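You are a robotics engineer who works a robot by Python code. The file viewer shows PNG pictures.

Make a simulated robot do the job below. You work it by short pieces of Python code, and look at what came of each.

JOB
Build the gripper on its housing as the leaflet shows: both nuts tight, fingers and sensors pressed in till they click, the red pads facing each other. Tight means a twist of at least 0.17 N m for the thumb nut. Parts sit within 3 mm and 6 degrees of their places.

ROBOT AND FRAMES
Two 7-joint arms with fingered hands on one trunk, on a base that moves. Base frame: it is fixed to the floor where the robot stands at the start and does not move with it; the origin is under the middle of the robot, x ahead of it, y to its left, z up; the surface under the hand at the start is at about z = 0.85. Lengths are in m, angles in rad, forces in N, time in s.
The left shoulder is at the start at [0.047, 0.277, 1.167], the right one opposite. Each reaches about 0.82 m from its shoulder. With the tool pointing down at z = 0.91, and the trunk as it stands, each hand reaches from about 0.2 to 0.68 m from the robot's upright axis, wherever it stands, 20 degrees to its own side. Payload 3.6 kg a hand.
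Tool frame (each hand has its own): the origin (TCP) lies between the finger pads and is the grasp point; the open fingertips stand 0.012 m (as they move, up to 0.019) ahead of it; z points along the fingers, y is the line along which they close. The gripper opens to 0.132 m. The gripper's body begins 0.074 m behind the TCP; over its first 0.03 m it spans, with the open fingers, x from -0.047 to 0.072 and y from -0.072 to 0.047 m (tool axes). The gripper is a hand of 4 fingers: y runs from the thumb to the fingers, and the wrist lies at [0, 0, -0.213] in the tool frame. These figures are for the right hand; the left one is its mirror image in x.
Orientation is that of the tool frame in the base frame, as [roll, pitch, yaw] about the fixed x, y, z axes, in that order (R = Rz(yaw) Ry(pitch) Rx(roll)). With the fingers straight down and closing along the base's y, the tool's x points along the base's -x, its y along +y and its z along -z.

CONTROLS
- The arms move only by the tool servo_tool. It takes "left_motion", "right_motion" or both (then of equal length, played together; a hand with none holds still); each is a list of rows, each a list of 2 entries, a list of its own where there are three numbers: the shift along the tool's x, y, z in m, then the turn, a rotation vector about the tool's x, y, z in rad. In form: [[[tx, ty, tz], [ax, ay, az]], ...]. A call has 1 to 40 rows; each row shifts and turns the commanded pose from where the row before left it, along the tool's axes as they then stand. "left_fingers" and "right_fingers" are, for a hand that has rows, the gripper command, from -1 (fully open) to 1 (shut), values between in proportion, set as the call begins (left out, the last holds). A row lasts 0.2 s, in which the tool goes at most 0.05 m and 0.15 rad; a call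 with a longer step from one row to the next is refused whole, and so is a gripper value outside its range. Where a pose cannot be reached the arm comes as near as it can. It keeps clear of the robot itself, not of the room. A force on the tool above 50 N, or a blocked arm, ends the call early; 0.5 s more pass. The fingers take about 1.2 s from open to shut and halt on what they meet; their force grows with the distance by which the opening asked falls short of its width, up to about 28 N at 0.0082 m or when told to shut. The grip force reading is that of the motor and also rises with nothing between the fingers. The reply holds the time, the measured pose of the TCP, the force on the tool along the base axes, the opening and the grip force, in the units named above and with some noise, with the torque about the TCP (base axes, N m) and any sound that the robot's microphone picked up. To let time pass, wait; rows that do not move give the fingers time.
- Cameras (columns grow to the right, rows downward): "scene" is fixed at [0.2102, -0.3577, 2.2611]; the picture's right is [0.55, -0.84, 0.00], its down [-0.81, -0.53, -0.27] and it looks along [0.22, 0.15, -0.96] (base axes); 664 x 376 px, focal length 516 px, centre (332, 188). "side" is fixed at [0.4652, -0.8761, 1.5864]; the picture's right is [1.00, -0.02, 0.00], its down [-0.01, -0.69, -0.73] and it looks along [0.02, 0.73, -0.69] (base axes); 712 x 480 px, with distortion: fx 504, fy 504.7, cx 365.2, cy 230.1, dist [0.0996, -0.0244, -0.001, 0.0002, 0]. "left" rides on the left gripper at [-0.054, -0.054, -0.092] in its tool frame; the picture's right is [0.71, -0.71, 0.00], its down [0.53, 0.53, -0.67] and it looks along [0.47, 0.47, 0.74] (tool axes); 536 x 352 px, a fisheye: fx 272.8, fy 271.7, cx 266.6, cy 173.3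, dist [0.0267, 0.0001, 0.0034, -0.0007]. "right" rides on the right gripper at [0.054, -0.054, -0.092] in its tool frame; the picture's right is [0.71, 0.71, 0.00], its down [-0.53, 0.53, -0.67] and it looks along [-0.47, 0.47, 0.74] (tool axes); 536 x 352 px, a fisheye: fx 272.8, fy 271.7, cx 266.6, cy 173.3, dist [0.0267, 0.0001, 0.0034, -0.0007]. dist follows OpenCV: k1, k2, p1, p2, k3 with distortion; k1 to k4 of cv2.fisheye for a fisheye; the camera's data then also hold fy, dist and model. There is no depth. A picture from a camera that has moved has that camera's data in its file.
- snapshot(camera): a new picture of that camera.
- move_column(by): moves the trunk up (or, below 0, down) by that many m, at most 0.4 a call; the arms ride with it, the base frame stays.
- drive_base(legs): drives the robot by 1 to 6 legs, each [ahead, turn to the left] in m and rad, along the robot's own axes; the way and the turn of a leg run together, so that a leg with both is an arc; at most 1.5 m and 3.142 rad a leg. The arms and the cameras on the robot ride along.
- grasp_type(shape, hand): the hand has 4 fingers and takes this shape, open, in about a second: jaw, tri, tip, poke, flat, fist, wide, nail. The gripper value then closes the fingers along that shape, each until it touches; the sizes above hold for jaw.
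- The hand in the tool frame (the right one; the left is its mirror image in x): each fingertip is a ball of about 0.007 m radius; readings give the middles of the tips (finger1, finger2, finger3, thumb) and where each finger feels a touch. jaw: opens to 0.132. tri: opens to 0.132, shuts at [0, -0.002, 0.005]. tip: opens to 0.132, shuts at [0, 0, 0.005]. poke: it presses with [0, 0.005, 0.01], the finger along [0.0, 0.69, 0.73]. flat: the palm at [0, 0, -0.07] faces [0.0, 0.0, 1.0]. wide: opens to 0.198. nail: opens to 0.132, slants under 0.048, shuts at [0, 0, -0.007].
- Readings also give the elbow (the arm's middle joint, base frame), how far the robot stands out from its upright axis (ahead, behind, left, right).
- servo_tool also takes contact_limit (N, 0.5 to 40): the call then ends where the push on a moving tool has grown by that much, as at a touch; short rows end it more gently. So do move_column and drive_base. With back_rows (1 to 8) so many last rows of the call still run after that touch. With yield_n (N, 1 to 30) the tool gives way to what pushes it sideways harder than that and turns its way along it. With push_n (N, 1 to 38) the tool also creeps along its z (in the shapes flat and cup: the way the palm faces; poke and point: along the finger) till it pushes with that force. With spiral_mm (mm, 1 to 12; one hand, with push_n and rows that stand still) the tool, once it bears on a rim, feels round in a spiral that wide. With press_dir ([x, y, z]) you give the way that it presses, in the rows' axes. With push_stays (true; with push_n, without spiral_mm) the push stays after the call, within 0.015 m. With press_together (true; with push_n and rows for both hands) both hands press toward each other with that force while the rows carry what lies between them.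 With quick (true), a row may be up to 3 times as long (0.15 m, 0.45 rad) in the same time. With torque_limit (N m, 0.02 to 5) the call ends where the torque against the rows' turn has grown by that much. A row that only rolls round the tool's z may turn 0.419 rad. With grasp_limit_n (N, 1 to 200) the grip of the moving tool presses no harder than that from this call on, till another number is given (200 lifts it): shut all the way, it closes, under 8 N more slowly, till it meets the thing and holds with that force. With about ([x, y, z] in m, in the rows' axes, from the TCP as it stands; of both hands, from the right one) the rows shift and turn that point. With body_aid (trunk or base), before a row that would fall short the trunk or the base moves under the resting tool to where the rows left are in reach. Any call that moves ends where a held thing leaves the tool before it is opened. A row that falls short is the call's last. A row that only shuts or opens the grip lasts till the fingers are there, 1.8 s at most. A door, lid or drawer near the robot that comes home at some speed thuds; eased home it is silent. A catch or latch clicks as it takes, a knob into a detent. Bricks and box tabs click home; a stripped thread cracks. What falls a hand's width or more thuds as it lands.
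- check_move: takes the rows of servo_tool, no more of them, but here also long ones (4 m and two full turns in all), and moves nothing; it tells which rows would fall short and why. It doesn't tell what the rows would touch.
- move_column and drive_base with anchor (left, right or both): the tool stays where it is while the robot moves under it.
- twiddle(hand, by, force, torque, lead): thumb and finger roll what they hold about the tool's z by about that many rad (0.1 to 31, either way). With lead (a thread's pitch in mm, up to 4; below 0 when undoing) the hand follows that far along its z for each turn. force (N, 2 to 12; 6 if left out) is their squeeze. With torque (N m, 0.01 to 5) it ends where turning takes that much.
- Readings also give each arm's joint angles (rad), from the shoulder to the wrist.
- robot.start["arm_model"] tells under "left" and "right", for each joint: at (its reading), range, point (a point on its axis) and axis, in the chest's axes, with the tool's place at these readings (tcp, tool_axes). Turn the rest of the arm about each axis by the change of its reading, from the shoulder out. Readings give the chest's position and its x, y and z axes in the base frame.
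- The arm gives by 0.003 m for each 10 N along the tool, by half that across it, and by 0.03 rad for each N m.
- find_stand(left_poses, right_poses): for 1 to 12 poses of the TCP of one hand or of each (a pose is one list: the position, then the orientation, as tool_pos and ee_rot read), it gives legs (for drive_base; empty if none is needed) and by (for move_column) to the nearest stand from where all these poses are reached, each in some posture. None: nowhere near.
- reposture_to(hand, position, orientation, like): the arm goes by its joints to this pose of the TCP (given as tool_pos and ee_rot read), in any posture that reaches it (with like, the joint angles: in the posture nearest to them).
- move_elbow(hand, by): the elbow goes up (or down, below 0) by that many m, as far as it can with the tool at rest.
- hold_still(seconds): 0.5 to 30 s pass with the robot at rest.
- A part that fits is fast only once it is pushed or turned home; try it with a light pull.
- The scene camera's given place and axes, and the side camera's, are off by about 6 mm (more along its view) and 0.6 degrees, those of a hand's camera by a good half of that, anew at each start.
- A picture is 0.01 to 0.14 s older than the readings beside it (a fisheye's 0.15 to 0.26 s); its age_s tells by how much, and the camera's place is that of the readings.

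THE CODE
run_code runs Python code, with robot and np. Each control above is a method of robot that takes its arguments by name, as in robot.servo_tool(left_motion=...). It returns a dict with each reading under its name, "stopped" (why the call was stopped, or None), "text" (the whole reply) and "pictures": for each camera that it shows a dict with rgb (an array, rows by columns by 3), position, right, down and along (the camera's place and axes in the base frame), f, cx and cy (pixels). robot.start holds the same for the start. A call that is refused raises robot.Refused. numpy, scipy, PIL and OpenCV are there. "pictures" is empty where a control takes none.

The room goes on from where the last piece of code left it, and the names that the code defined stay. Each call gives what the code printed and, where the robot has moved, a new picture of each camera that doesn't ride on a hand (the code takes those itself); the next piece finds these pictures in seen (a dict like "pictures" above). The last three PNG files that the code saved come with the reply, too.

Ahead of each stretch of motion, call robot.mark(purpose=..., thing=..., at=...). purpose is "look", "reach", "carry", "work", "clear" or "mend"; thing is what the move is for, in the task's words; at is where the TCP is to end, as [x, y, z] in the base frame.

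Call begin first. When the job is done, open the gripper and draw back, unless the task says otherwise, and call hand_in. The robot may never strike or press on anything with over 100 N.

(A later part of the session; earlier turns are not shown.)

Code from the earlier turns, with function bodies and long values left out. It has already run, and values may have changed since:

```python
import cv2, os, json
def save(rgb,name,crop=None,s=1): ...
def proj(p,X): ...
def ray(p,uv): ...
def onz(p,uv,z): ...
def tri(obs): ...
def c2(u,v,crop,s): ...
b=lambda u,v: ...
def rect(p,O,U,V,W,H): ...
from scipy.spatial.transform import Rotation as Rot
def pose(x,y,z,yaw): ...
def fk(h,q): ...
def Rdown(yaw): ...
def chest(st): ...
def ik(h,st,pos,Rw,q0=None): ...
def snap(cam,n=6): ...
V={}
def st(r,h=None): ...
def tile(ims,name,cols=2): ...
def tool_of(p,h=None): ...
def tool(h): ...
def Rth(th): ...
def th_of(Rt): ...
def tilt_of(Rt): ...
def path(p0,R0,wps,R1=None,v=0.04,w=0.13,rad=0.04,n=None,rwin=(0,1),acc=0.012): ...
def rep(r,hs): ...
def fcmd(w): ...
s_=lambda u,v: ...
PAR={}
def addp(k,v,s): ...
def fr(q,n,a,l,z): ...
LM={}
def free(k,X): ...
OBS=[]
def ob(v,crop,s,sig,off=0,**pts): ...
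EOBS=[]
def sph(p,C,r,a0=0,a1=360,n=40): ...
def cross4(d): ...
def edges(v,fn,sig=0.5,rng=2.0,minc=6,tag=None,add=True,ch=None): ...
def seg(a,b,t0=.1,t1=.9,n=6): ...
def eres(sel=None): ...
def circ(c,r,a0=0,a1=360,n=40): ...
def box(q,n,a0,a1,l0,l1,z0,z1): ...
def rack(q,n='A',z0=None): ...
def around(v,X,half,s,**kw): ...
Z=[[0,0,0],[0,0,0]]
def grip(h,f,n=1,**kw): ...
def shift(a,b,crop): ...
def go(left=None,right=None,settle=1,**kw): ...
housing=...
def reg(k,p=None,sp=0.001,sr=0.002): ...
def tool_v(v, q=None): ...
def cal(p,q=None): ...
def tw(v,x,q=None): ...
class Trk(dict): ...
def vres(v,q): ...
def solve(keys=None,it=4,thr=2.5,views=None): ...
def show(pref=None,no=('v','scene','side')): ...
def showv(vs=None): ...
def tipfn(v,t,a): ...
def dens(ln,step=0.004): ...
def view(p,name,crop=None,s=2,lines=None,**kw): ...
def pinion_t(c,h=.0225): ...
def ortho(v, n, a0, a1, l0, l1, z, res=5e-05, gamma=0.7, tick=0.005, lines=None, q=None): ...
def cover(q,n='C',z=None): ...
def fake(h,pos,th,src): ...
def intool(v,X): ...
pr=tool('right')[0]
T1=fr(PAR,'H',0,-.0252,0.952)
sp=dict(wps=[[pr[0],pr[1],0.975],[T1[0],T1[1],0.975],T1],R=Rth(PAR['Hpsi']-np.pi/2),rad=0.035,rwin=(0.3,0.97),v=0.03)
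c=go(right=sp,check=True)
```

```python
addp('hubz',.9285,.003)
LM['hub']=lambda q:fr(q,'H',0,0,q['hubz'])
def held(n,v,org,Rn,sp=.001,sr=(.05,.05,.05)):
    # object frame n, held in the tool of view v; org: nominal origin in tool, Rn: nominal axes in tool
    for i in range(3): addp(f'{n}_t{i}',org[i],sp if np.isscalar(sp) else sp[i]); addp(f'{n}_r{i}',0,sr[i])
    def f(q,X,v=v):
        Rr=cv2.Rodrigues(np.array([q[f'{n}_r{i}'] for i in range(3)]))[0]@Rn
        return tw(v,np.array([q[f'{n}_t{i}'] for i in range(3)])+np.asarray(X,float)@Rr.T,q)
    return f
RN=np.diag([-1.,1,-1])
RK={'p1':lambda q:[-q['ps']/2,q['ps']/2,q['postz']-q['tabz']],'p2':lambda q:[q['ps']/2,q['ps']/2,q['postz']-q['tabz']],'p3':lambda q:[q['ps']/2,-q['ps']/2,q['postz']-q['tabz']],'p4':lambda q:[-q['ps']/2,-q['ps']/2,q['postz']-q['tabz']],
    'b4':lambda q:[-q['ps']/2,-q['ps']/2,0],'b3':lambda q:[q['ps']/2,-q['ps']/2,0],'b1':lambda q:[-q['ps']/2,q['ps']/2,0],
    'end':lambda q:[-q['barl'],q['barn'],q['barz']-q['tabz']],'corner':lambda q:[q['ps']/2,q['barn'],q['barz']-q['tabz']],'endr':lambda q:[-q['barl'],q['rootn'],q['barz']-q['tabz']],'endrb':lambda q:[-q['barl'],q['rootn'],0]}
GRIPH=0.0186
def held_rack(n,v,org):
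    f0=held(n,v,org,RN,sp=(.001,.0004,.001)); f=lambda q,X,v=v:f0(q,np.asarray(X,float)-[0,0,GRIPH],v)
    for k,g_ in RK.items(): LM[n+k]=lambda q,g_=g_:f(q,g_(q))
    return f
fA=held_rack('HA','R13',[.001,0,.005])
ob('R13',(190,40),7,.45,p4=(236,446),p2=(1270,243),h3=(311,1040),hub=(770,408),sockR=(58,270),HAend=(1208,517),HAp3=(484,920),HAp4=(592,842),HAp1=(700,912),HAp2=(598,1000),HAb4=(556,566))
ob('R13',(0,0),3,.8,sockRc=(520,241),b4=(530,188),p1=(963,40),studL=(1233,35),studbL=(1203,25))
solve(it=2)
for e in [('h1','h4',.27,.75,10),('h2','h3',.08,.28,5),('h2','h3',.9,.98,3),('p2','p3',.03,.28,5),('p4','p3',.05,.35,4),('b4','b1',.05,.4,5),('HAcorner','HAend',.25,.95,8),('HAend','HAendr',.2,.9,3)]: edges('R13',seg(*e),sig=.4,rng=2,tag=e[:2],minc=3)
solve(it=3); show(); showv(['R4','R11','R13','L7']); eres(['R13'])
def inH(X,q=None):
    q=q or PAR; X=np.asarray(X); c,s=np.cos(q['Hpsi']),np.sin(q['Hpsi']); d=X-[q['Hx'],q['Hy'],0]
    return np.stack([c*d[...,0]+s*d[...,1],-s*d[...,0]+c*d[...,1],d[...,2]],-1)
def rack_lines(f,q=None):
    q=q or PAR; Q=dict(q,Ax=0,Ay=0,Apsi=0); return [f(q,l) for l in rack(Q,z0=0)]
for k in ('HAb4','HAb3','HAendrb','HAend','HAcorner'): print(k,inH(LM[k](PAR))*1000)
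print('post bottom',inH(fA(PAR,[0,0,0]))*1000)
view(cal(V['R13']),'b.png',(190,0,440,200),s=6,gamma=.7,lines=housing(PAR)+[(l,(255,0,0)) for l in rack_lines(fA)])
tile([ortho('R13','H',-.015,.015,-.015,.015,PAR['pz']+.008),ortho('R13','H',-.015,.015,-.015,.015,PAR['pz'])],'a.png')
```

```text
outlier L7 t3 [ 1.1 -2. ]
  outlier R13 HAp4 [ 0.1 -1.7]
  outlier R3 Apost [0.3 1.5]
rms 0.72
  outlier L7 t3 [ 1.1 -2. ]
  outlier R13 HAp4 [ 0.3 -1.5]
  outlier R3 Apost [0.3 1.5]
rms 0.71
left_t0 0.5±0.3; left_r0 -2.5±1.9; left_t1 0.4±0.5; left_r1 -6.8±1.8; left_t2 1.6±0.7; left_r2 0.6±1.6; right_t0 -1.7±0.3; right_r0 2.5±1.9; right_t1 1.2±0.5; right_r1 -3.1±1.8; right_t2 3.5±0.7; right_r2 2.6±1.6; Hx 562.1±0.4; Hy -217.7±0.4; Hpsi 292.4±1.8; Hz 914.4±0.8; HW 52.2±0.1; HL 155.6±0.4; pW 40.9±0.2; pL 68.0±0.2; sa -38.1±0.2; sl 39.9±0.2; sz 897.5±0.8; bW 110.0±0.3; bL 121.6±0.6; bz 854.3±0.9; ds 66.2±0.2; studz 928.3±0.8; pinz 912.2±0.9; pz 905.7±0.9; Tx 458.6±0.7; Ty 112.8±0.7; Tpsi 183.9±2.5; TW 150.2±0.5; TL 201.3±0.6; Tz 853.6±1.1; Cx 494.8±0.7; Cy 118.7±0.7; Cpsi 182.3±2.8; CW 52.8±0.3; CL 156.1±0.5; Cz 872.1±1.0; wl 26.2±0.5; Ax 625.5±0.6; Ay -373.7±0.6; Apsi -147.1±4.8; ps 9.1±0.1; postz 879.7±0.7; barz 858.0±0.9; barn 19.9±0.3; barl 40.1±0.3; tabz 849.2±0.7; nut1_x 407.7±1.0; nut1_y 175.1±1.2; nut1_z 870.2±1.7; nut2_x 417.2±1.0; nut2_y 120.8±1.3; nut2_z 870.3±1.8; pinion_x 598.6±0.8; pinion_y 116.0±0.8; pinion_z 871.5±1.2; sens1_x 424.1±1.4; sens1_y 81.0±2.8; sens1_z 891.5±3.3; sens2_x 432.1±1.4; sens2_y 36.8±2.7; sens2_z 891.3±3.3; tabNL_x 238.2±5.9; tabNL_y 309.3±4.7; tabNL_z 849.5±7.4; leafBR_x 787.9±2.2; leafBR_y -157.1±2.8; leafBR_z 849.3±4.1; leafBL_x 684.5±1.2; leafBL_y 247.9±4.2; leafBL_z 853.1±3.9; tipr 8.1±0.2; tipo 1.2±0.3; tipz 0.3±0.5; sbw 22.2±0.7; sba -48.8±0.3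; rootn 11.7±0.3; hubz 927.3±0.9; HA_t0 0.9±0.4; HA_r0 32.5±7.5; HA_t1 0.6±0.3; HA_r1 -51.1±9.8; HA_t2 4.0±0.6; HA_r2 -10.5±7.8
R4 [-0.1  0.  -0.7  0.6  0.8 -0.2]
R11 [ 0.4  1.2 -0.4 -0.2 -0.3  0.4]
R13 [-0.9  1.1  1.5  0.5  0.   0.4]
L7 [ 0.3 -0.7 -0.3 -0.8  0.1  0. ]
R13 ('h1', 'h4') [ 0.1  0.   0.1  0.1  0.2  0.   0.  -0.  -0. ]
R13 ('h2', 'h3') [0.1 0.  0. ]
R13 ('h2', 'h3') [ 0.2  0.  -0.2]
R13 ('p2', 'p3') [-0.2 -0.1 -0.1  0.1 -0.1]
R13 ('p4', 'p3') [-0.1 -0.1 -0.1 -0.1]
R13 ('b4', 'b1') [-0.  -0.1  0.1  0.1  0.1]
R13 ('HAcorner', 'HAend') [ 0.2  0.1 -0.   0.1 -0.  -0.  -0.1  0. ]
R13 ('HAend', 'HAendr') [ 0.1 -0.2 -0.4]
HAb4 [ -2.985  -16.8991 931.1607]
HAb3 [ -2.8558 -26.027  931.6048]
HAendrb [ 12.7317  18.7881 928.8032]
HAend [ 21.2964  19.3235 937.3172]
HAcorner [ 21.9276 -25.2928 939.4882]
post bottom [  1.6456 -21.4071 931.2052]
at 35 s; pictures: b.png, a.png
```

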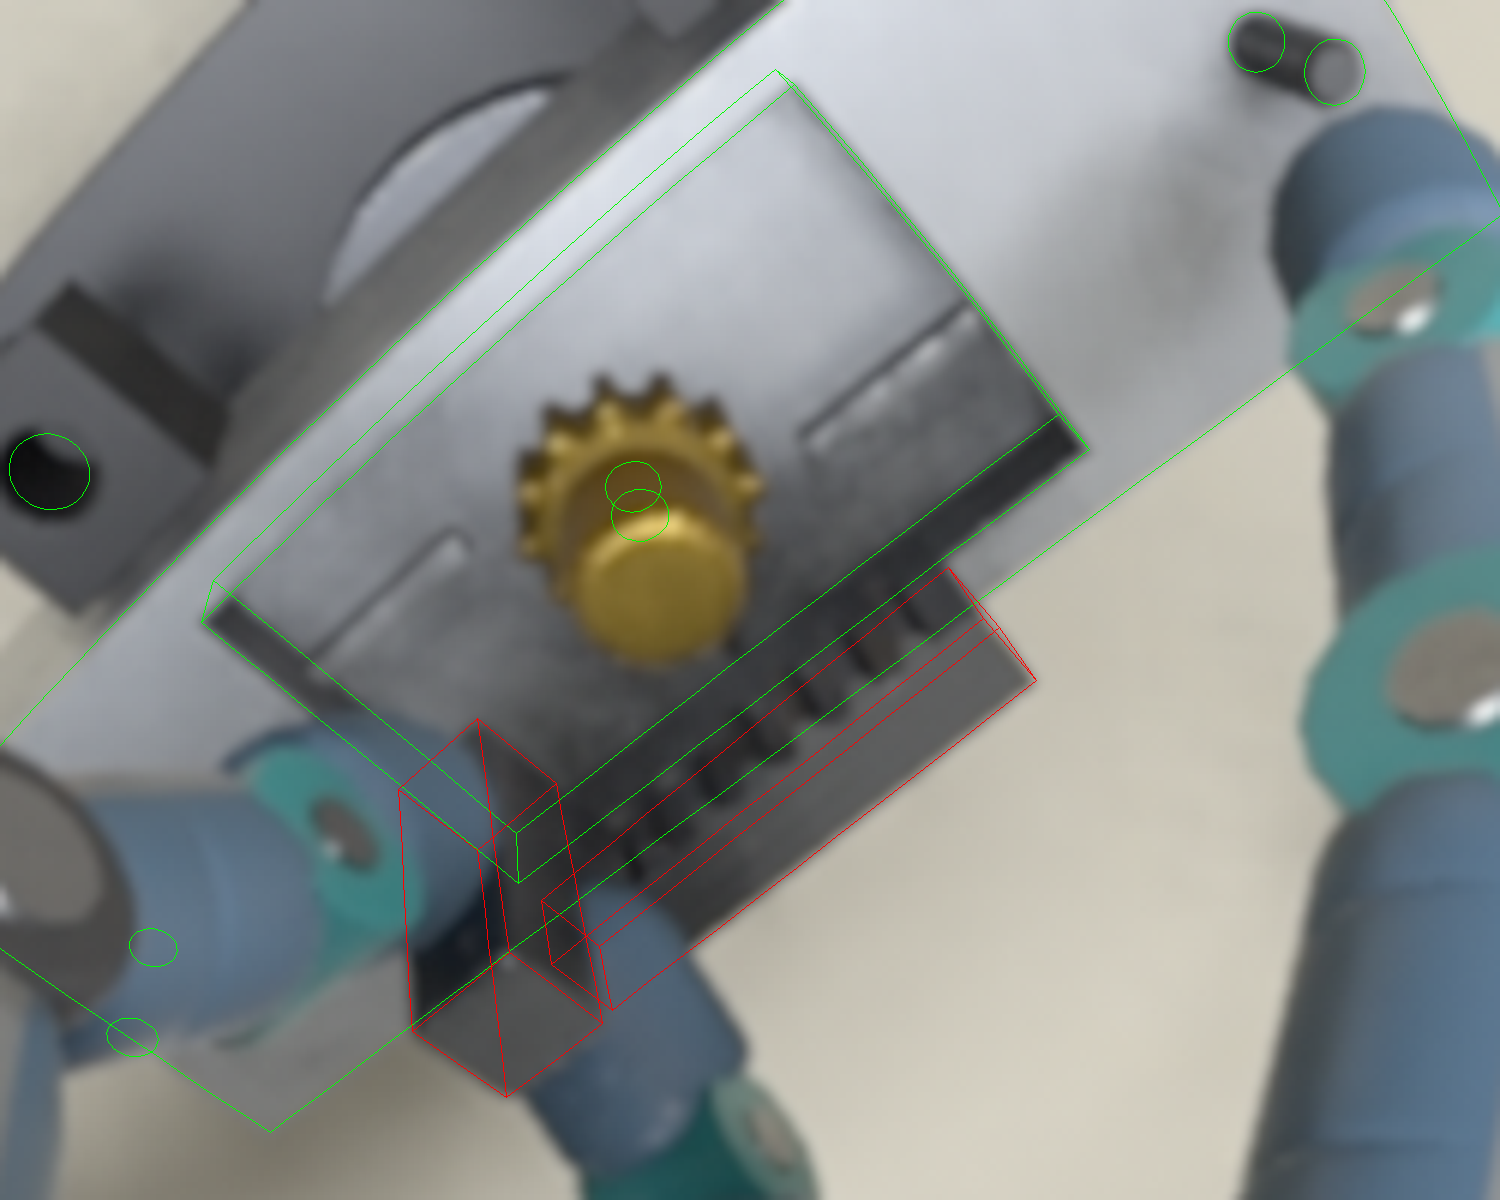

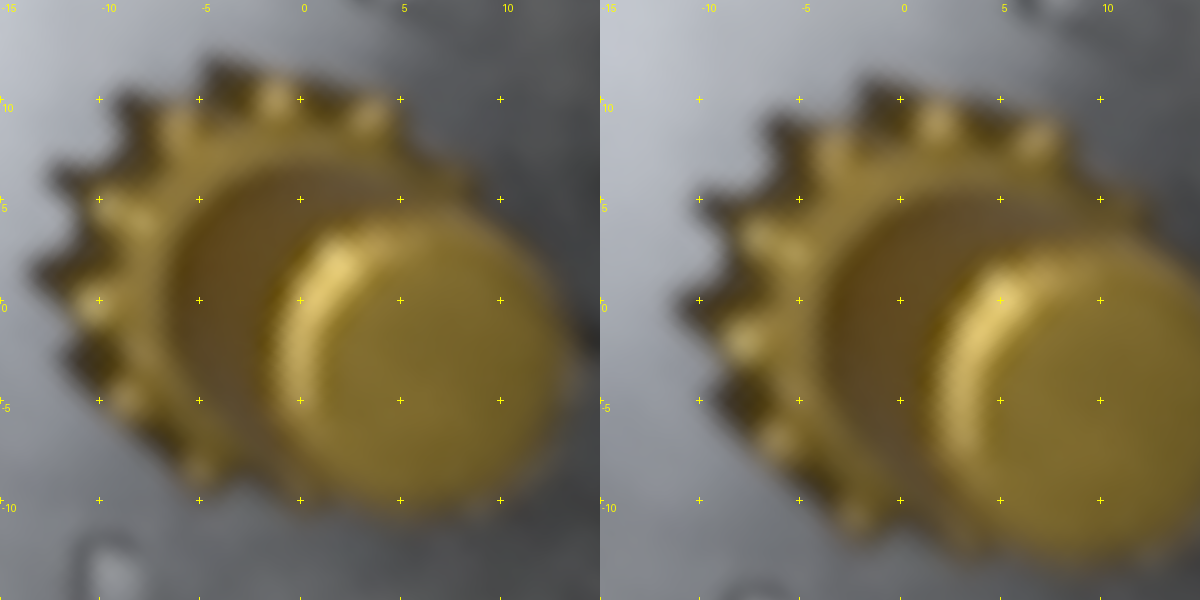

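```python
def go(left=None,right=None,settle=1,**kw):
    spec={h:s for h,s in (('left',left),('right',right)) if s}; cur={h:(tool_v(spec[h]['view']) if 'view' in spec[h] else tool(h)) for h in spec}
    def mk(h,n=None):
        s=spec[h]; o={k:s[k] for k in s if k not in('wps','R','f','rel','view')}
        if n: o['n']=n
        wps=[cur[h][0]+np.array(w) for w in s['wps']] if s.get('rel') else s['wps']
        return path(*cur[h],wps,s.get('R'),**o)
    n=max(len(mk(h)) for h in spec); a={}
    for h in spec: a[h+'_motion']=(mk(h,n)+[Z]*settle)[:40]
    if kw.pop('check',False): return robot.check_move(**a)['text']
    for h in spec:
        if spec[h].get('f') is not None: a[h+'_fingers']=float(spec[h]['f'])
    r=robot.servo_tool(**a,**kw); rep(r,list(spec)); return r
def objpose(f):
    O=f(PAR,[0,0,0]); return O,np.stack([f(PAR,e)-O for e in np.eye(3)],1)
def want(v,f,pos,psi):
    O,Ro=objpose(f); pt,Rt=tool_v(v); dR=Rot.from_euler('z',psi).as_matrix()@Ro.T
    return np.array(pos)+dR@(pt-O),dR@Rt
pd,Rd=want('R13',fA,fr(PAR,'H',0,-.0264,PAR['Hz']+.002),PAR['Hpsi']-np.pi/2); p0=tool_v('R13')[0]; print(pd-p0,tilt_of(Rd))
robot.mark(purpose='carry',thing='first rack',at=list(pd-[0,0,.0105]))
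r=go(right=dict(view='R13',wps=[(pd+[0,0,.008]),pd],R=Rd,v=0.005,rad=.004,rwin=(0,.6))); print(r['right_touch'],r['right_fingertips'])
reg('R14',snap('right'))
for k,g_ in RK.items(): LM['HA14'+k]=lambda q,g_=g_:fA(q,g_(q),'R14')
view(cal(V['R14']),'b.png',(190,10,440,210),s=6,gamma=.7,lines=housing(PAR)+[(l,(255,0,0)) for l in rack_lines(lambda q,X:fA(q,X,'R14'))])
view(cal(V['R14']),'a.png',(190,10,440,210),s=6,gamma=.6)
```

```text
[-0.0007 -0.0066 -0.0148] [0.0166 0.0582]
t 36.0 stopped: None
   ["right joints allow a turn about the tool's z of: [1.396, -4.538]"]
   right [ 0.5694 -0.2457  0.9381] th -74.08 tilt [0.0216 0.0527] F [0.3, -1.8, -0.4] M [0.0, 0.02, 0.03] w 0.0074 g 15.7
[None, [0.0007, 0.0044, 0.0048], None, [0.0015, -0.0053, 0.0044]] [[0.0772, 0.0002, 0.0035], [-0.0003, 0.009, 0.0051], [-0.0772, 0.0004, 0.0043], [-0.0004, -0.0094, 0.0048]]
at 36 s; pictures: scene, side, b.png, a.png
```

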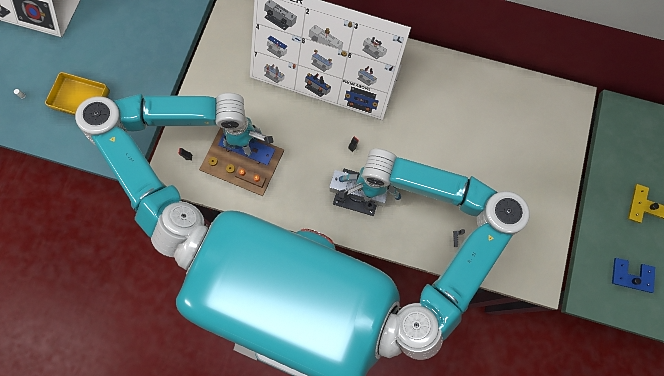

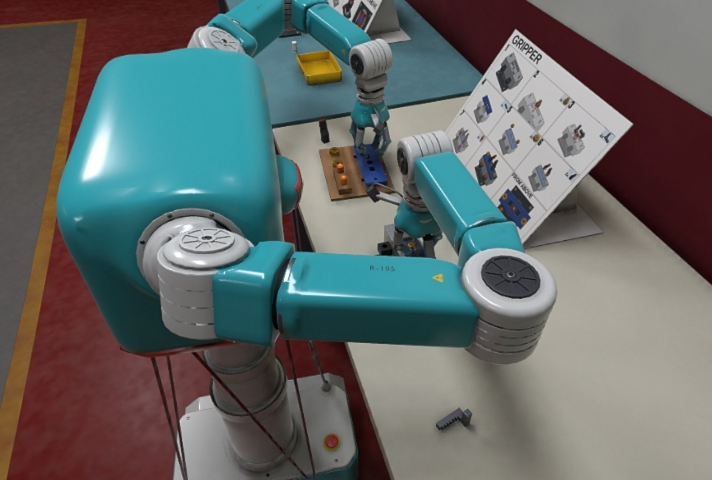

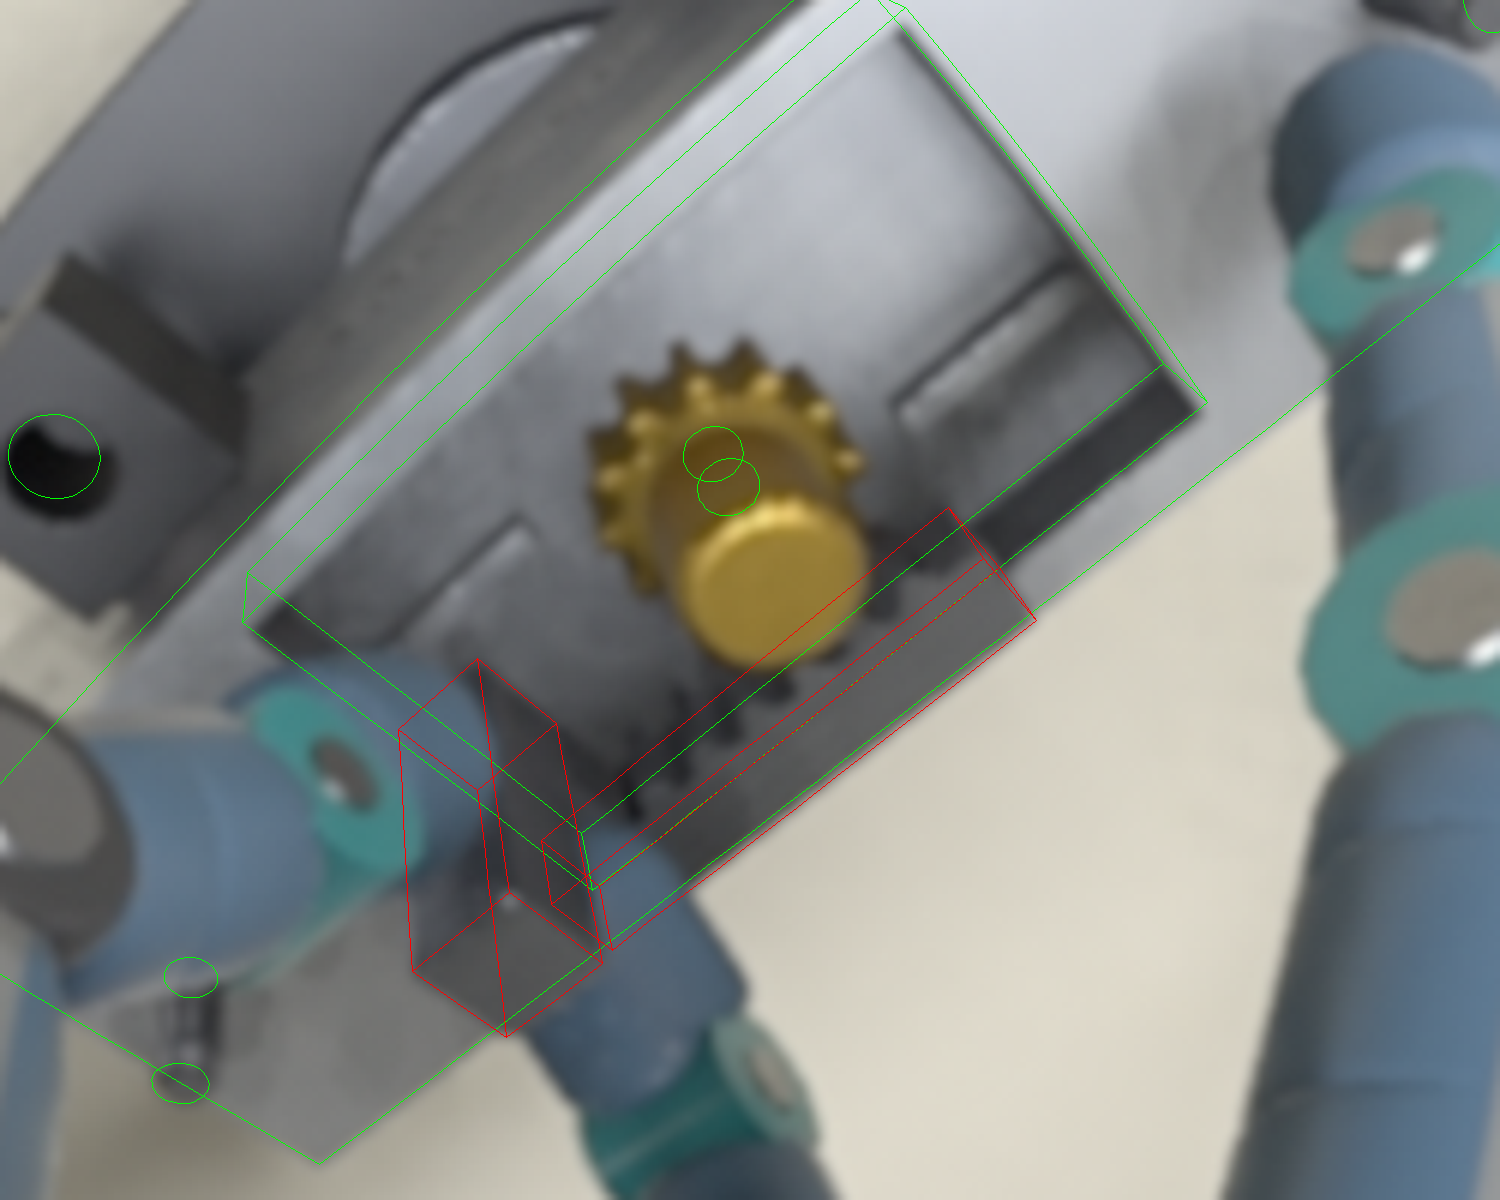

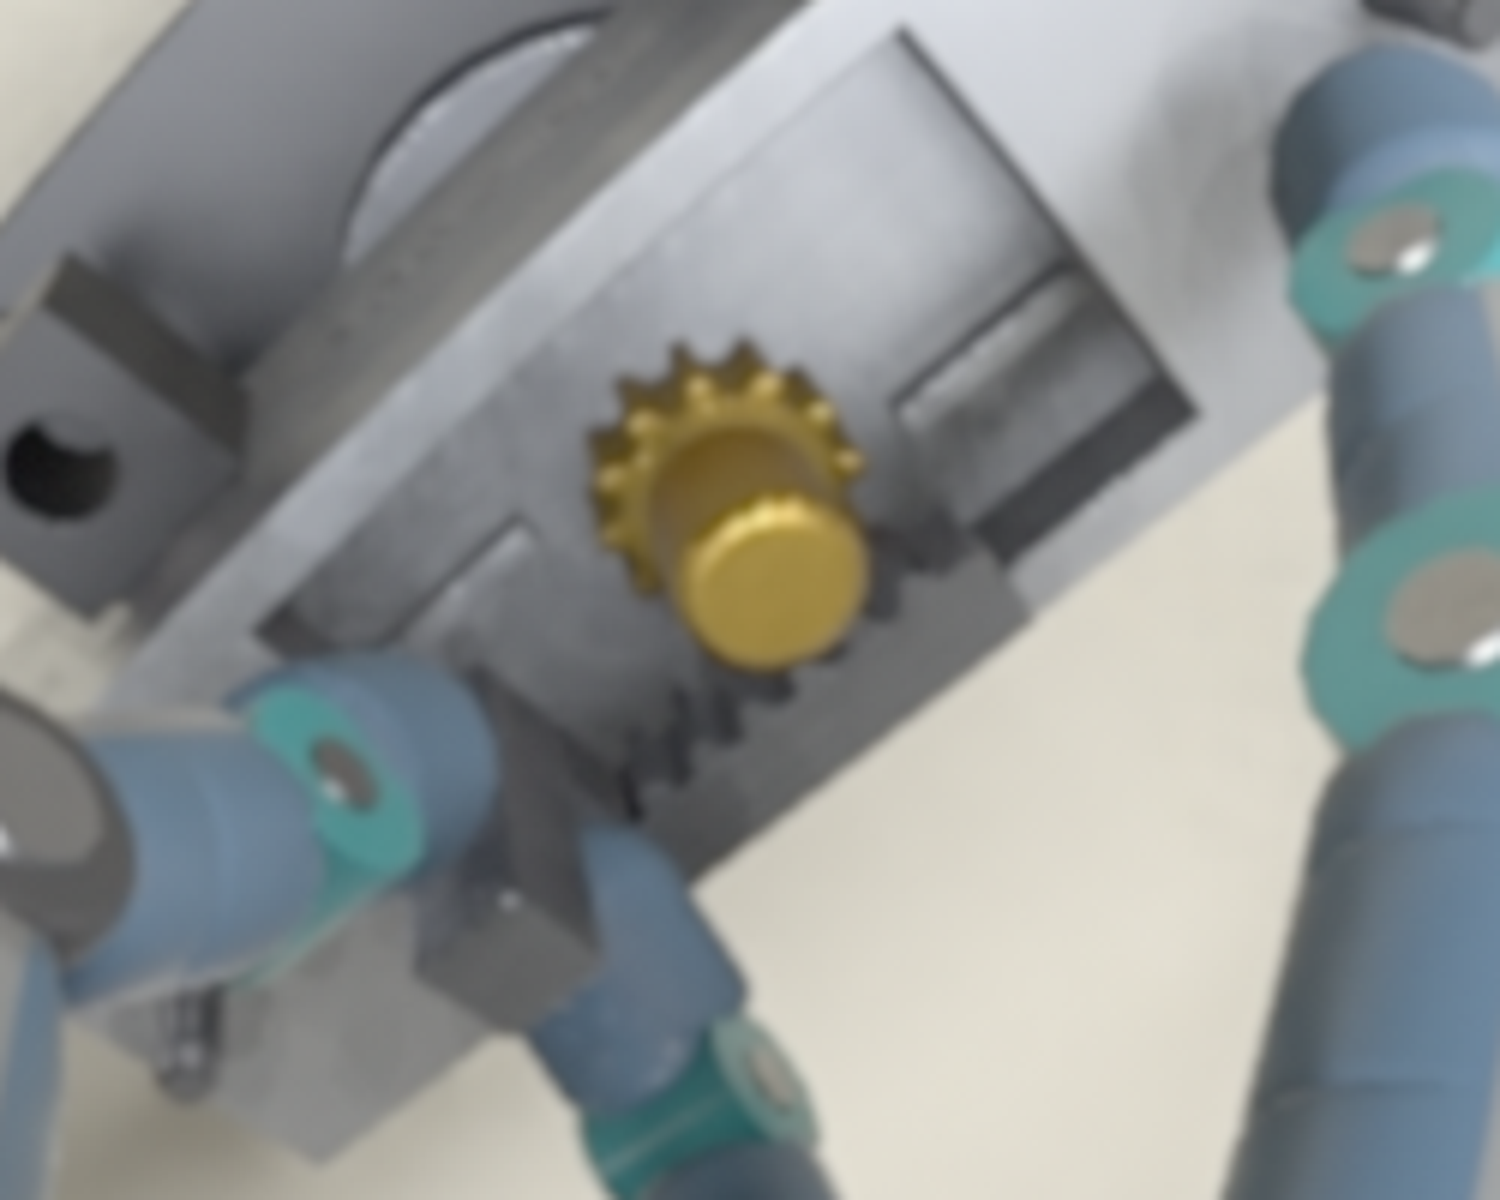

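```python
ob('R14',(190,10),6,.45,p4=(251,634),p2=(1201,413),p1=(903,24),h3=(320,1163),hub=(778,583),sockR=(62,467),studR=(184,1078))
solve(it=2,keys=[k for k in PAR if k.startswith('vR14')],views=['R14'])
for e in [('h1','h4',.27,.7,10),('h2','h3',.18,.38,5),('h2','h3',.86,.98,3),('p2','p3',.03,.28,5),('p1','p2',.1,.9,5),('b4','b1',.2,.4,4)]: edges('R14',seg(*e),sig=.4,rng=2,tag=e[:2],minc=3)
solve(it=3); show(('H','p','right','HA')); showv(['R13','R14']); eres(['R14'])
fA14=lambda q,X:fA(q,X,'R14')
for k in ('b4','b3','endrb','end','corner'): print(k,inH(LM['HA14'+k](PAR))*1000)
print('post bottom',inH(fA14(PAR,[0,0,0]))*1000, 'back bottom',inH(fA14(PAR,[[PAR['ps']/2,PAR['barn'],0],[-PAR['barl'],PAR['barn'],0]]))*1000)
```

```text
outlier R14 hub [-1.5  0.1]
rms 1.30
  outlier L7 t3 [ 1.1 -2. ]
  outlier R13 HAp4 [ 0.3 -1.4]
  outlier R14 hub [-1.4  0.3]
  outlier R3 Apost [0.2 1.5]
rms 0.71
right_t0 -1.8±0.3; right_r0 2.5±1.8; right_t1 1.2±0.5; right_r1 -3.2±1.7; right_t2 3.3±0.7; right_r2 2.5±1.6; Hx 562.2±0.4; Hy -217.8±0.4; Hpsi 291.9±1.7; Hz 914.4±0.7; HW 52.1±0.1; HL 155.6±0.4; pW 40.8±0.1; pL 67.9±0.2; pinz 912.3±0.9; pz 905.7±0.8; ps 9.1±0.1; postz 879.6±0.7; pinion_x 598.7±0.7; pinion_y 115.9±0.7; pinion_z 871.5±1.2; HA_t0 0.9±0.4; HA_r0 32.8±7.5; HA_t1 0.5±0.3; HA_r1 -49.7±9.8; HA_t2 4.0±0.6; HA_r2 -11.4±7.8
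R13 [-0.6  1.   1.3  0.3  0.2  0.2]
R14 [-1.1  0.2  0.8  0.6 -0.4  0.7]
R14 ('h1', 'h4') [-0.1 -0.   0.1  0.1  0.1  0.1  0.1 -0.1 -0. ]
R14 ('h2', 'h3') [-0.   0.1  0.2 -0. ]
R14 ('h2', 'h3') [0.1 0.2 0.1]
R14 ('p2', 'p3') [ 0.   0.1 -0.2  0.1 -0. ]
R14 ('p1', 'p2') [ 0.1  0.  -0.1 -0.2 -0.2]
R14 ('b4', 'b1') [0.  0.1 0.1 0.1]
b4 [ -5.8599 -22.7942 916.3642]
b3 [ -5.8723 -31.9402 916.4082]
endrb [ 10.438   12.7482 916.2472]
end [ 18.6217  12.78   925.1748]
corner [ 18.5611 -31.9301 925.3896]
post bottom [ -1.2931 -27.3733 916.4013] back bottom [[ 18.5905 -31.9729 916.4891]
 [ 18.6511  12.7372 916.2744]]
at 36 s; pictures: none, as the robot has not moved
```

```python
HE_R=[('h1','h4',.27,.7,10),('h2','h3',.18,.38,5),('h2','h3',.86,.98,3),('p2','p3',.03,.2,4),('p1','p2',.1,.9,5),('b4','b1',.2,.4,4),('p4','p3',.03,.15,3)]
def track(v,es,init=None,rngs=(4,2),sig=.4,minc=3):
    if init:
        for k in ('t0','t1','t2','r0','r1','r2'): PAR[f'v{v}_{k}']=PAR[f'v{init}_{k}']
    for rg in rngs:
        EOBS[:]=[e for e in EOBS if e[0]!=v]
        for e in es: edges(v,seg(*e),sig=sig,rng=rg,tag=e[:2],minc=minc)
        solve(it=3,keys=[k for k in PAR if k.startswith(f'v{v}_')],views=[v])
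    showv([v])
pd,Rd=want('R14',fA14,fr(PAR,'H',0,-.0264,PAR['Hz']+.001),PAR['Hpsi']-np.pi/2); print(pd-tool_v('R14')[0])
r=go(right=dict(view='R14',wps=[pd],R=Rd,v=0.002))
reg('R15',snap('right')); track('R15',HE_R,'R14'); eres(['R15'])
def rackpos(f): print('post bottom',inH(f(PAR,[0,0,0]))*1000,'back bottom',(inH(f(PAR,[[PAR['ps']/2,PAR['barn'],0],[-PAR['barl'],PAR['barn'],0]]))*1000).ravel())
fA15=lambda q,X:fA(q,X,'R15'); rackpos(fA15)
view(cal(V['R15']),'b.png',(190,10,440,210),s=5,gamma=.7,lines=housing(PAR)+[(l,(255,0,0)) for l in rack_lines(fA15)])
```

```text
[ 0.0011  0.0012 -0.001 ]
t 36.5 stopped: None
   ["right joints allow a turn about the tool's z of: [1.396, -4.538]"]
   right [ 0.5701 -0.2431  0.9368] th -74.08 tilt [0.0155 0.0589] F [0.3, -0.8, -0.6] M [0.01, 0.02, 0.01] w 0.0074 g 16.3
rms 2.02
rms 0.61
R15 [-1.2 -1.6  0.3 -1.  -2.3  2.7]
R15 ('h1', 'h4') [-0.   0.   0.1  0.2  0.   0.1  0.2  0.1  0.   0.1]
R15 ('h2', 'h3') [0.1 0.1 0.  0. ]
R15 ('h2', 'h3') [-0.2 -0.3 -0.3]
R15 ('p2', 'p3') [ 0. -0. -0. -0.]
R15 ('b4', 'b1') [0.  0.2 0.2 0.3]
R15 ('p4', 'p3') [ 0.9 -0.5]
post bottom [ -0.6109 -26.6715 914.5875] back bottom [ 19.2829 -31.2275 914.5945  19.2444  13.4832 914.6355]
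at 37 s; pictures: scene, side, b.png
```

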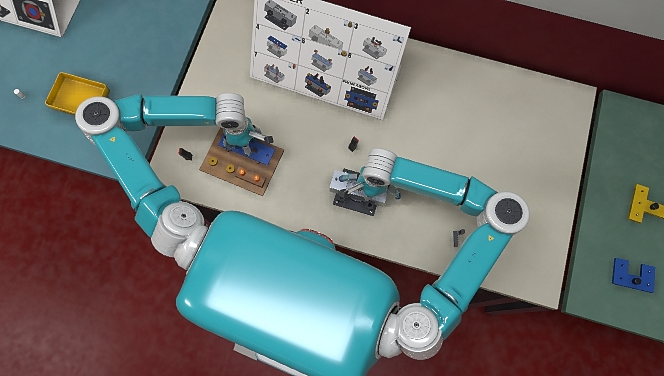

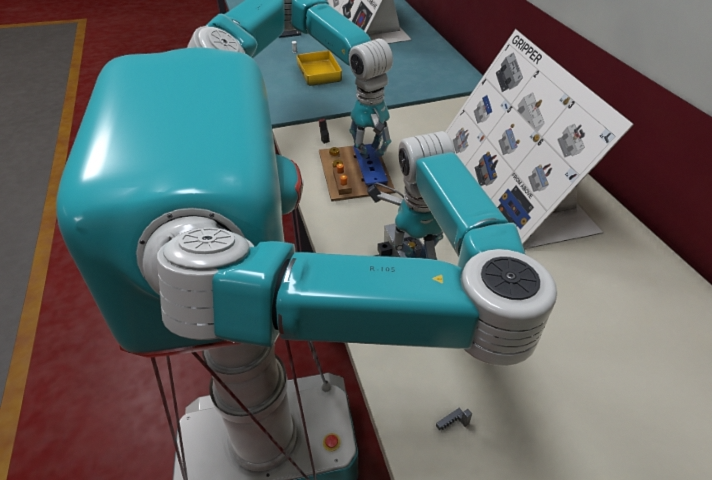

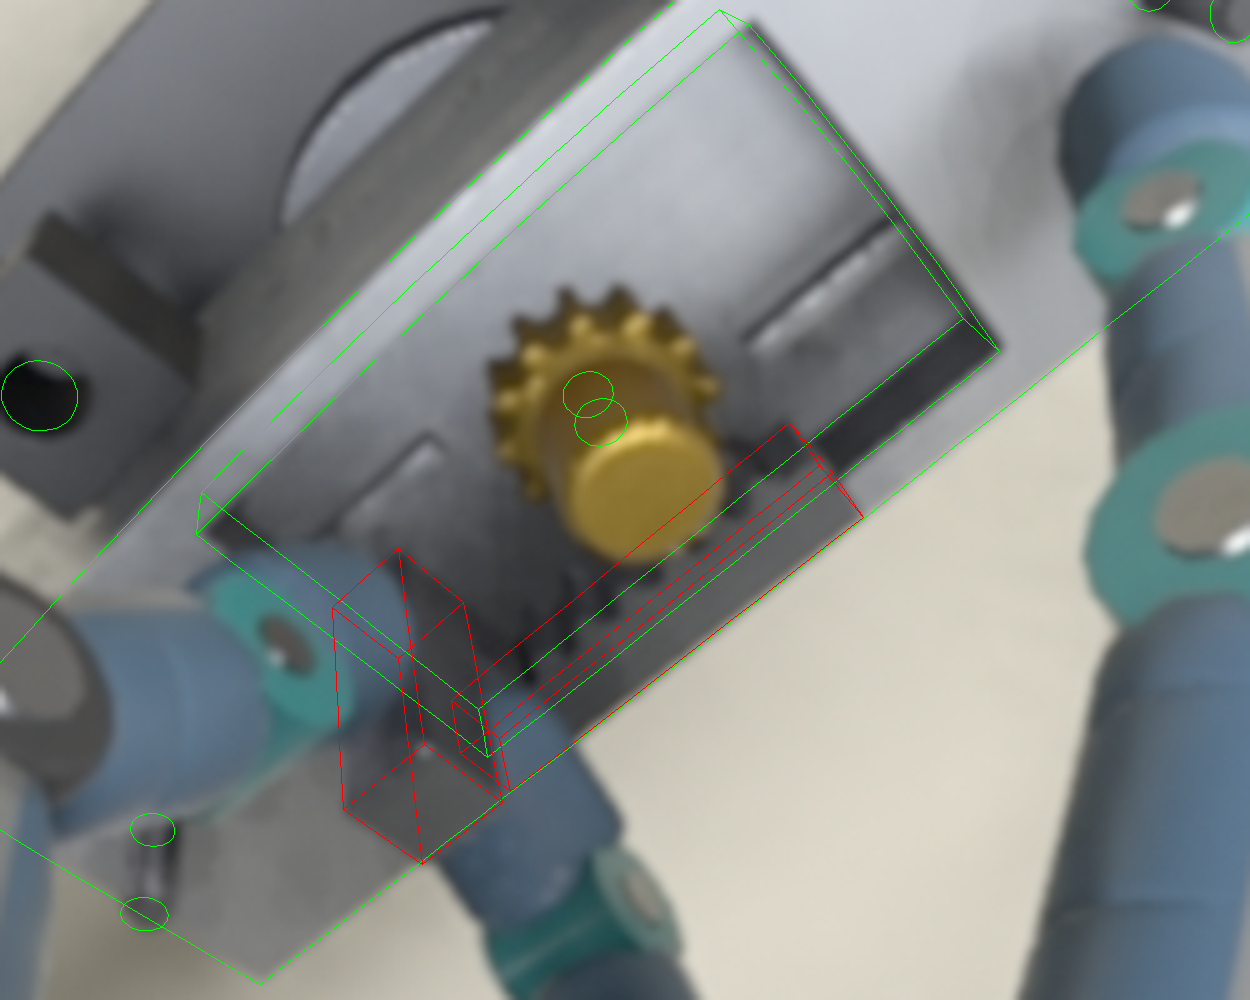

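```python
def patch(v,X,half,res):
    n=int(round(2*half/res)); return rect(cal(V[v]),X+[-half,half,0],np.array([2*half,0,0]),np.array([0,-2*half,0]),n,n).astype(np.float32)
def ptrack(v,ref,names,half=.004,search=.004,res=.0002,sig=.3,init=True,minq=.8):
    if init:
        for k in ('t0','t1','t2','r0','r1','r2'): PAR[f'v{v}_{k}']=0.0
    for it in range(2):
        OBS[:]=[o for o in OBS if not(o[0]==v and o[1] in names)]; info=[]
        for k in names:
            X=LM[k](PAR); A=patch(ref,X,half,res); B=patch(v,X,half+search,res)
            m=cv2.matchTemplate(B,A,cv2.TM_CCOEFF_NORMED); j,i=np.unravel_index(m.argmax(),m.shape); qv=m[j,i]
            if 0<j<m.shape[0]-1 and 0<i<m.shape[1]-1 and qv>minq:
                sub=lambda a,b,c:.5*(a-c)/(a-2*b+c); di=i+sub(*m[j,i-1:i+2])-search/res; dj=j+sub(*m[j-1:j+2,i])-search/res
                OBS.append((v,k,proj(cal(V[v]),X+[di*res,-dj*res,0])[0],sig)); info.append('%s %.2f (%.1f,%.1f)'%(k,qv,di*res*1e3,-dj*res*1e3))
            else: info.append('%s lost %.2f'%(k,qv))
        solve(it=3,keys=[k for k in PAR if k.startswith(f'v{v}_')],views=[v])
    print(info); showv([v])
for n,sg in (('L',1),('R',-1)): LM['rib'+n]=lambda q,sg=sg:fr(q,'H',sg*.0062,sg*.0145,q['pz']+.003)
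LM['tooth']=lambda q:fr(q,'H',-.007,.007,q['pz']+.008)
EOBS[:]=[e for e in EOBS if not(e[0]=='R15' and e[5] in(('p4','p3'),('p1','p2')))]
ptrack('R15','R14',['p1','p2','h3','sockR','ribL','ribR','tooth','hub','studR'])
rackpos(fA15)
```

```text
rms 0.53
rms 0.48
['p1 0.99 (0.1,-0.1)', 'p2 1.00 (0.0,-0.0)', 'h3 1.00 (-0.3,0.1)', 'sockR 1.00 (-0.1,0.0)', 'ribL 0.81 (-0.2,0.2)', 'ribR 0.92 (0.0,-0.1)', 'tooth 0.99 (0.0,-0.0)', 'hub 0.97 (-0.0,0.0)', 'studR 0.96 (-0.1,0.1)']
R15 [-1.  -2.2  0.5 -2.1 -2.9  2.7]
post bottom [ -0.6603 -27.3514 914.784 ] back bottom [ 19.2335 -31.9075 914.8016  19.1955  12.8032 914.7848]
at 37 s; pictures: none, as the robot has not moved
```

```python
r=robot.hold_still(seconds=0.5); rep(r,['right'])
reg('R16',snap('right'),sp=.0015,sr=.003)
TR=['p1','p2','h3','sockR','ribL','ribR','tooth','hub','studR']
ptrack('R16','R14',TR)
fA16=lambda q,X:fA(q,X,'R16'); rackpos(fA16)
print(shift('R15','R16',(280,50,340,100)),shift('R15','R16',(480,180,530,300)))
```

```text
t 37.0 stopped: None
   right [ 0.57   -0.2431  0.9369] th -74.09 tilt [0.0156 0.0589] F [0.0, -0.2, -0.9] M [-0.05, 0.04, 0.01] w 0.0074 g 16.5
rms 0.52
rms 0.48
['p1 1.00 (0.0,-0.0)', 'p2 1.00 (0.0,-0.0)', 'h3 0.99 (-0.1,-0.1)', 'sockR 1.00 (0.0,0.0)', 'ribL 0.94 (0.0,0.0)', 'ribR 0.91 (-0.1,-0.2)', 'tooth 0.99 (0.1,-0.0)', 'hub 0.97 (-0.1,0.1)', 'studR 0.93 (0.1,-0.0)']
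R16 [-0.1 -1.4 -0.5  1.4  0.1  0.2]
post bottom [  0.3818 -26.7059 913.9043] back bottom [ 20.2632 -31.3156 913.8669  20.3458  13.3947 914.0384]
(0.9486, array([-2.4233, -0.1121], dtype=float32)) (0.9934, array([0.2415, 0.6491], dtype=float32))
at 37 s; pictures: scene, side
```

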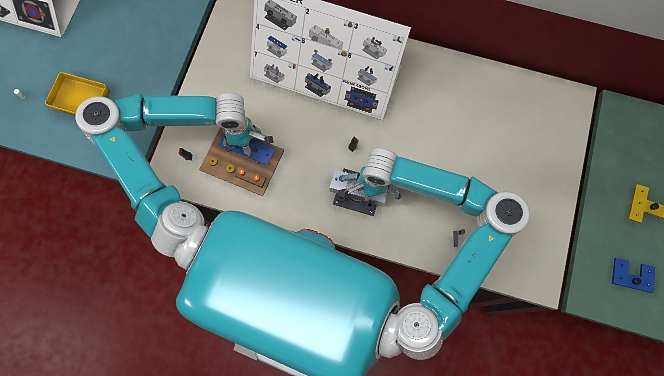

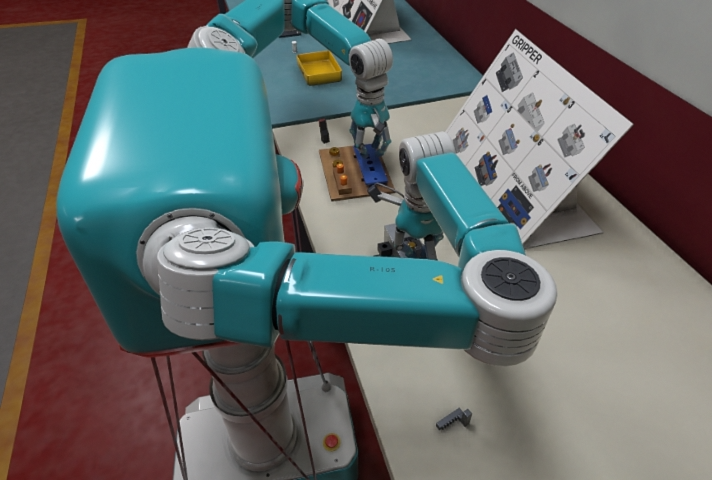

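```python
def Hd(a,l,z): return fr(PAR,'H',a,l,z)-fr(PAR,'H',0,0,0)
r=go(right=dict(wps=[Hd(-.0003,.0003,-.001),Hd(-.0003,.0003,-.0105)],rel=True,v=0.0012,rad=.0005),contact_limit=2.5,settle=0); print(r['right_touch'])
r=robot.hold_still(seconds=0.5); rep(r,['right'])
reg('R17',snap('right'),sp=.0015,sr=.003)
ptrack('R17','R14',TR)
fA17=lambda q,X:fA(q,X,'R17'); rackpos(fA17)
view(cal(V['R17']),'b.png',(190,10,440,210),s=6,gamma=.7,lines=housing(PAR)+[(l,(255,0,0)) for l in rack_lines(fA17)])
```

```text
t 39.6 stopped: None
   ["right joints allow a turn about the tool's z of: [1.396, -4.538]"]
   right [ 0.5715 -0.2442  0.9269] th -74.11 tilt [0.0171 0.0582] F [-1.6, 0.2, -0.1] M [0.0, 0.0, 0.04] w 0.0074 g 16.4
[None, [-0.0004, 0.0053, 0.0044], None, [0.0001, -0.0055, 0.0036]]
t 40.1 stopped: None
   right [ 0.5715 -0.2442  0.9268] th -74.11 tilt [0.0171 0.0582] F [-0.5, 0.4, 0.5] M [0.01, 0.01, 0.02] w 0.0074 g 16.0
  outlier R17 sockR [-0.4  0.8]
  outlier R17 studR [-0.1 -0.8]
rms 1.05
  outlier R17 sockR [-0.3  0.8]
  outlier R17 studR [-0.1 -0.9]
rms 1.03
['p1 1.00 (0.0,-0.0)', 'p2 1.00 (-0.0,0.0)', 'h3 0.99 (0.1,-0.0)', 'sockR 0.99 (-0.3,0.4)', 'ribL 0.86 (0.0,-0.1)', 'ribR 0.92 (-0.1,0.0)', 'tooth 0.99 (-0.0,0.0)', 'hub 0.96 (0.0,0.0)', 'studR 0.80 (0.5,-0.4)']
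R17 [-1.1 -0.   0.   0.9  1.5  0.9]
post bottom [  0.9444 -26.5927 904.3142] back bottom [ 20.8275 -31.1949 904.2762  20.8933  13.5156 904.3951]
at 40 s; pictures: scene, side, b.png
```

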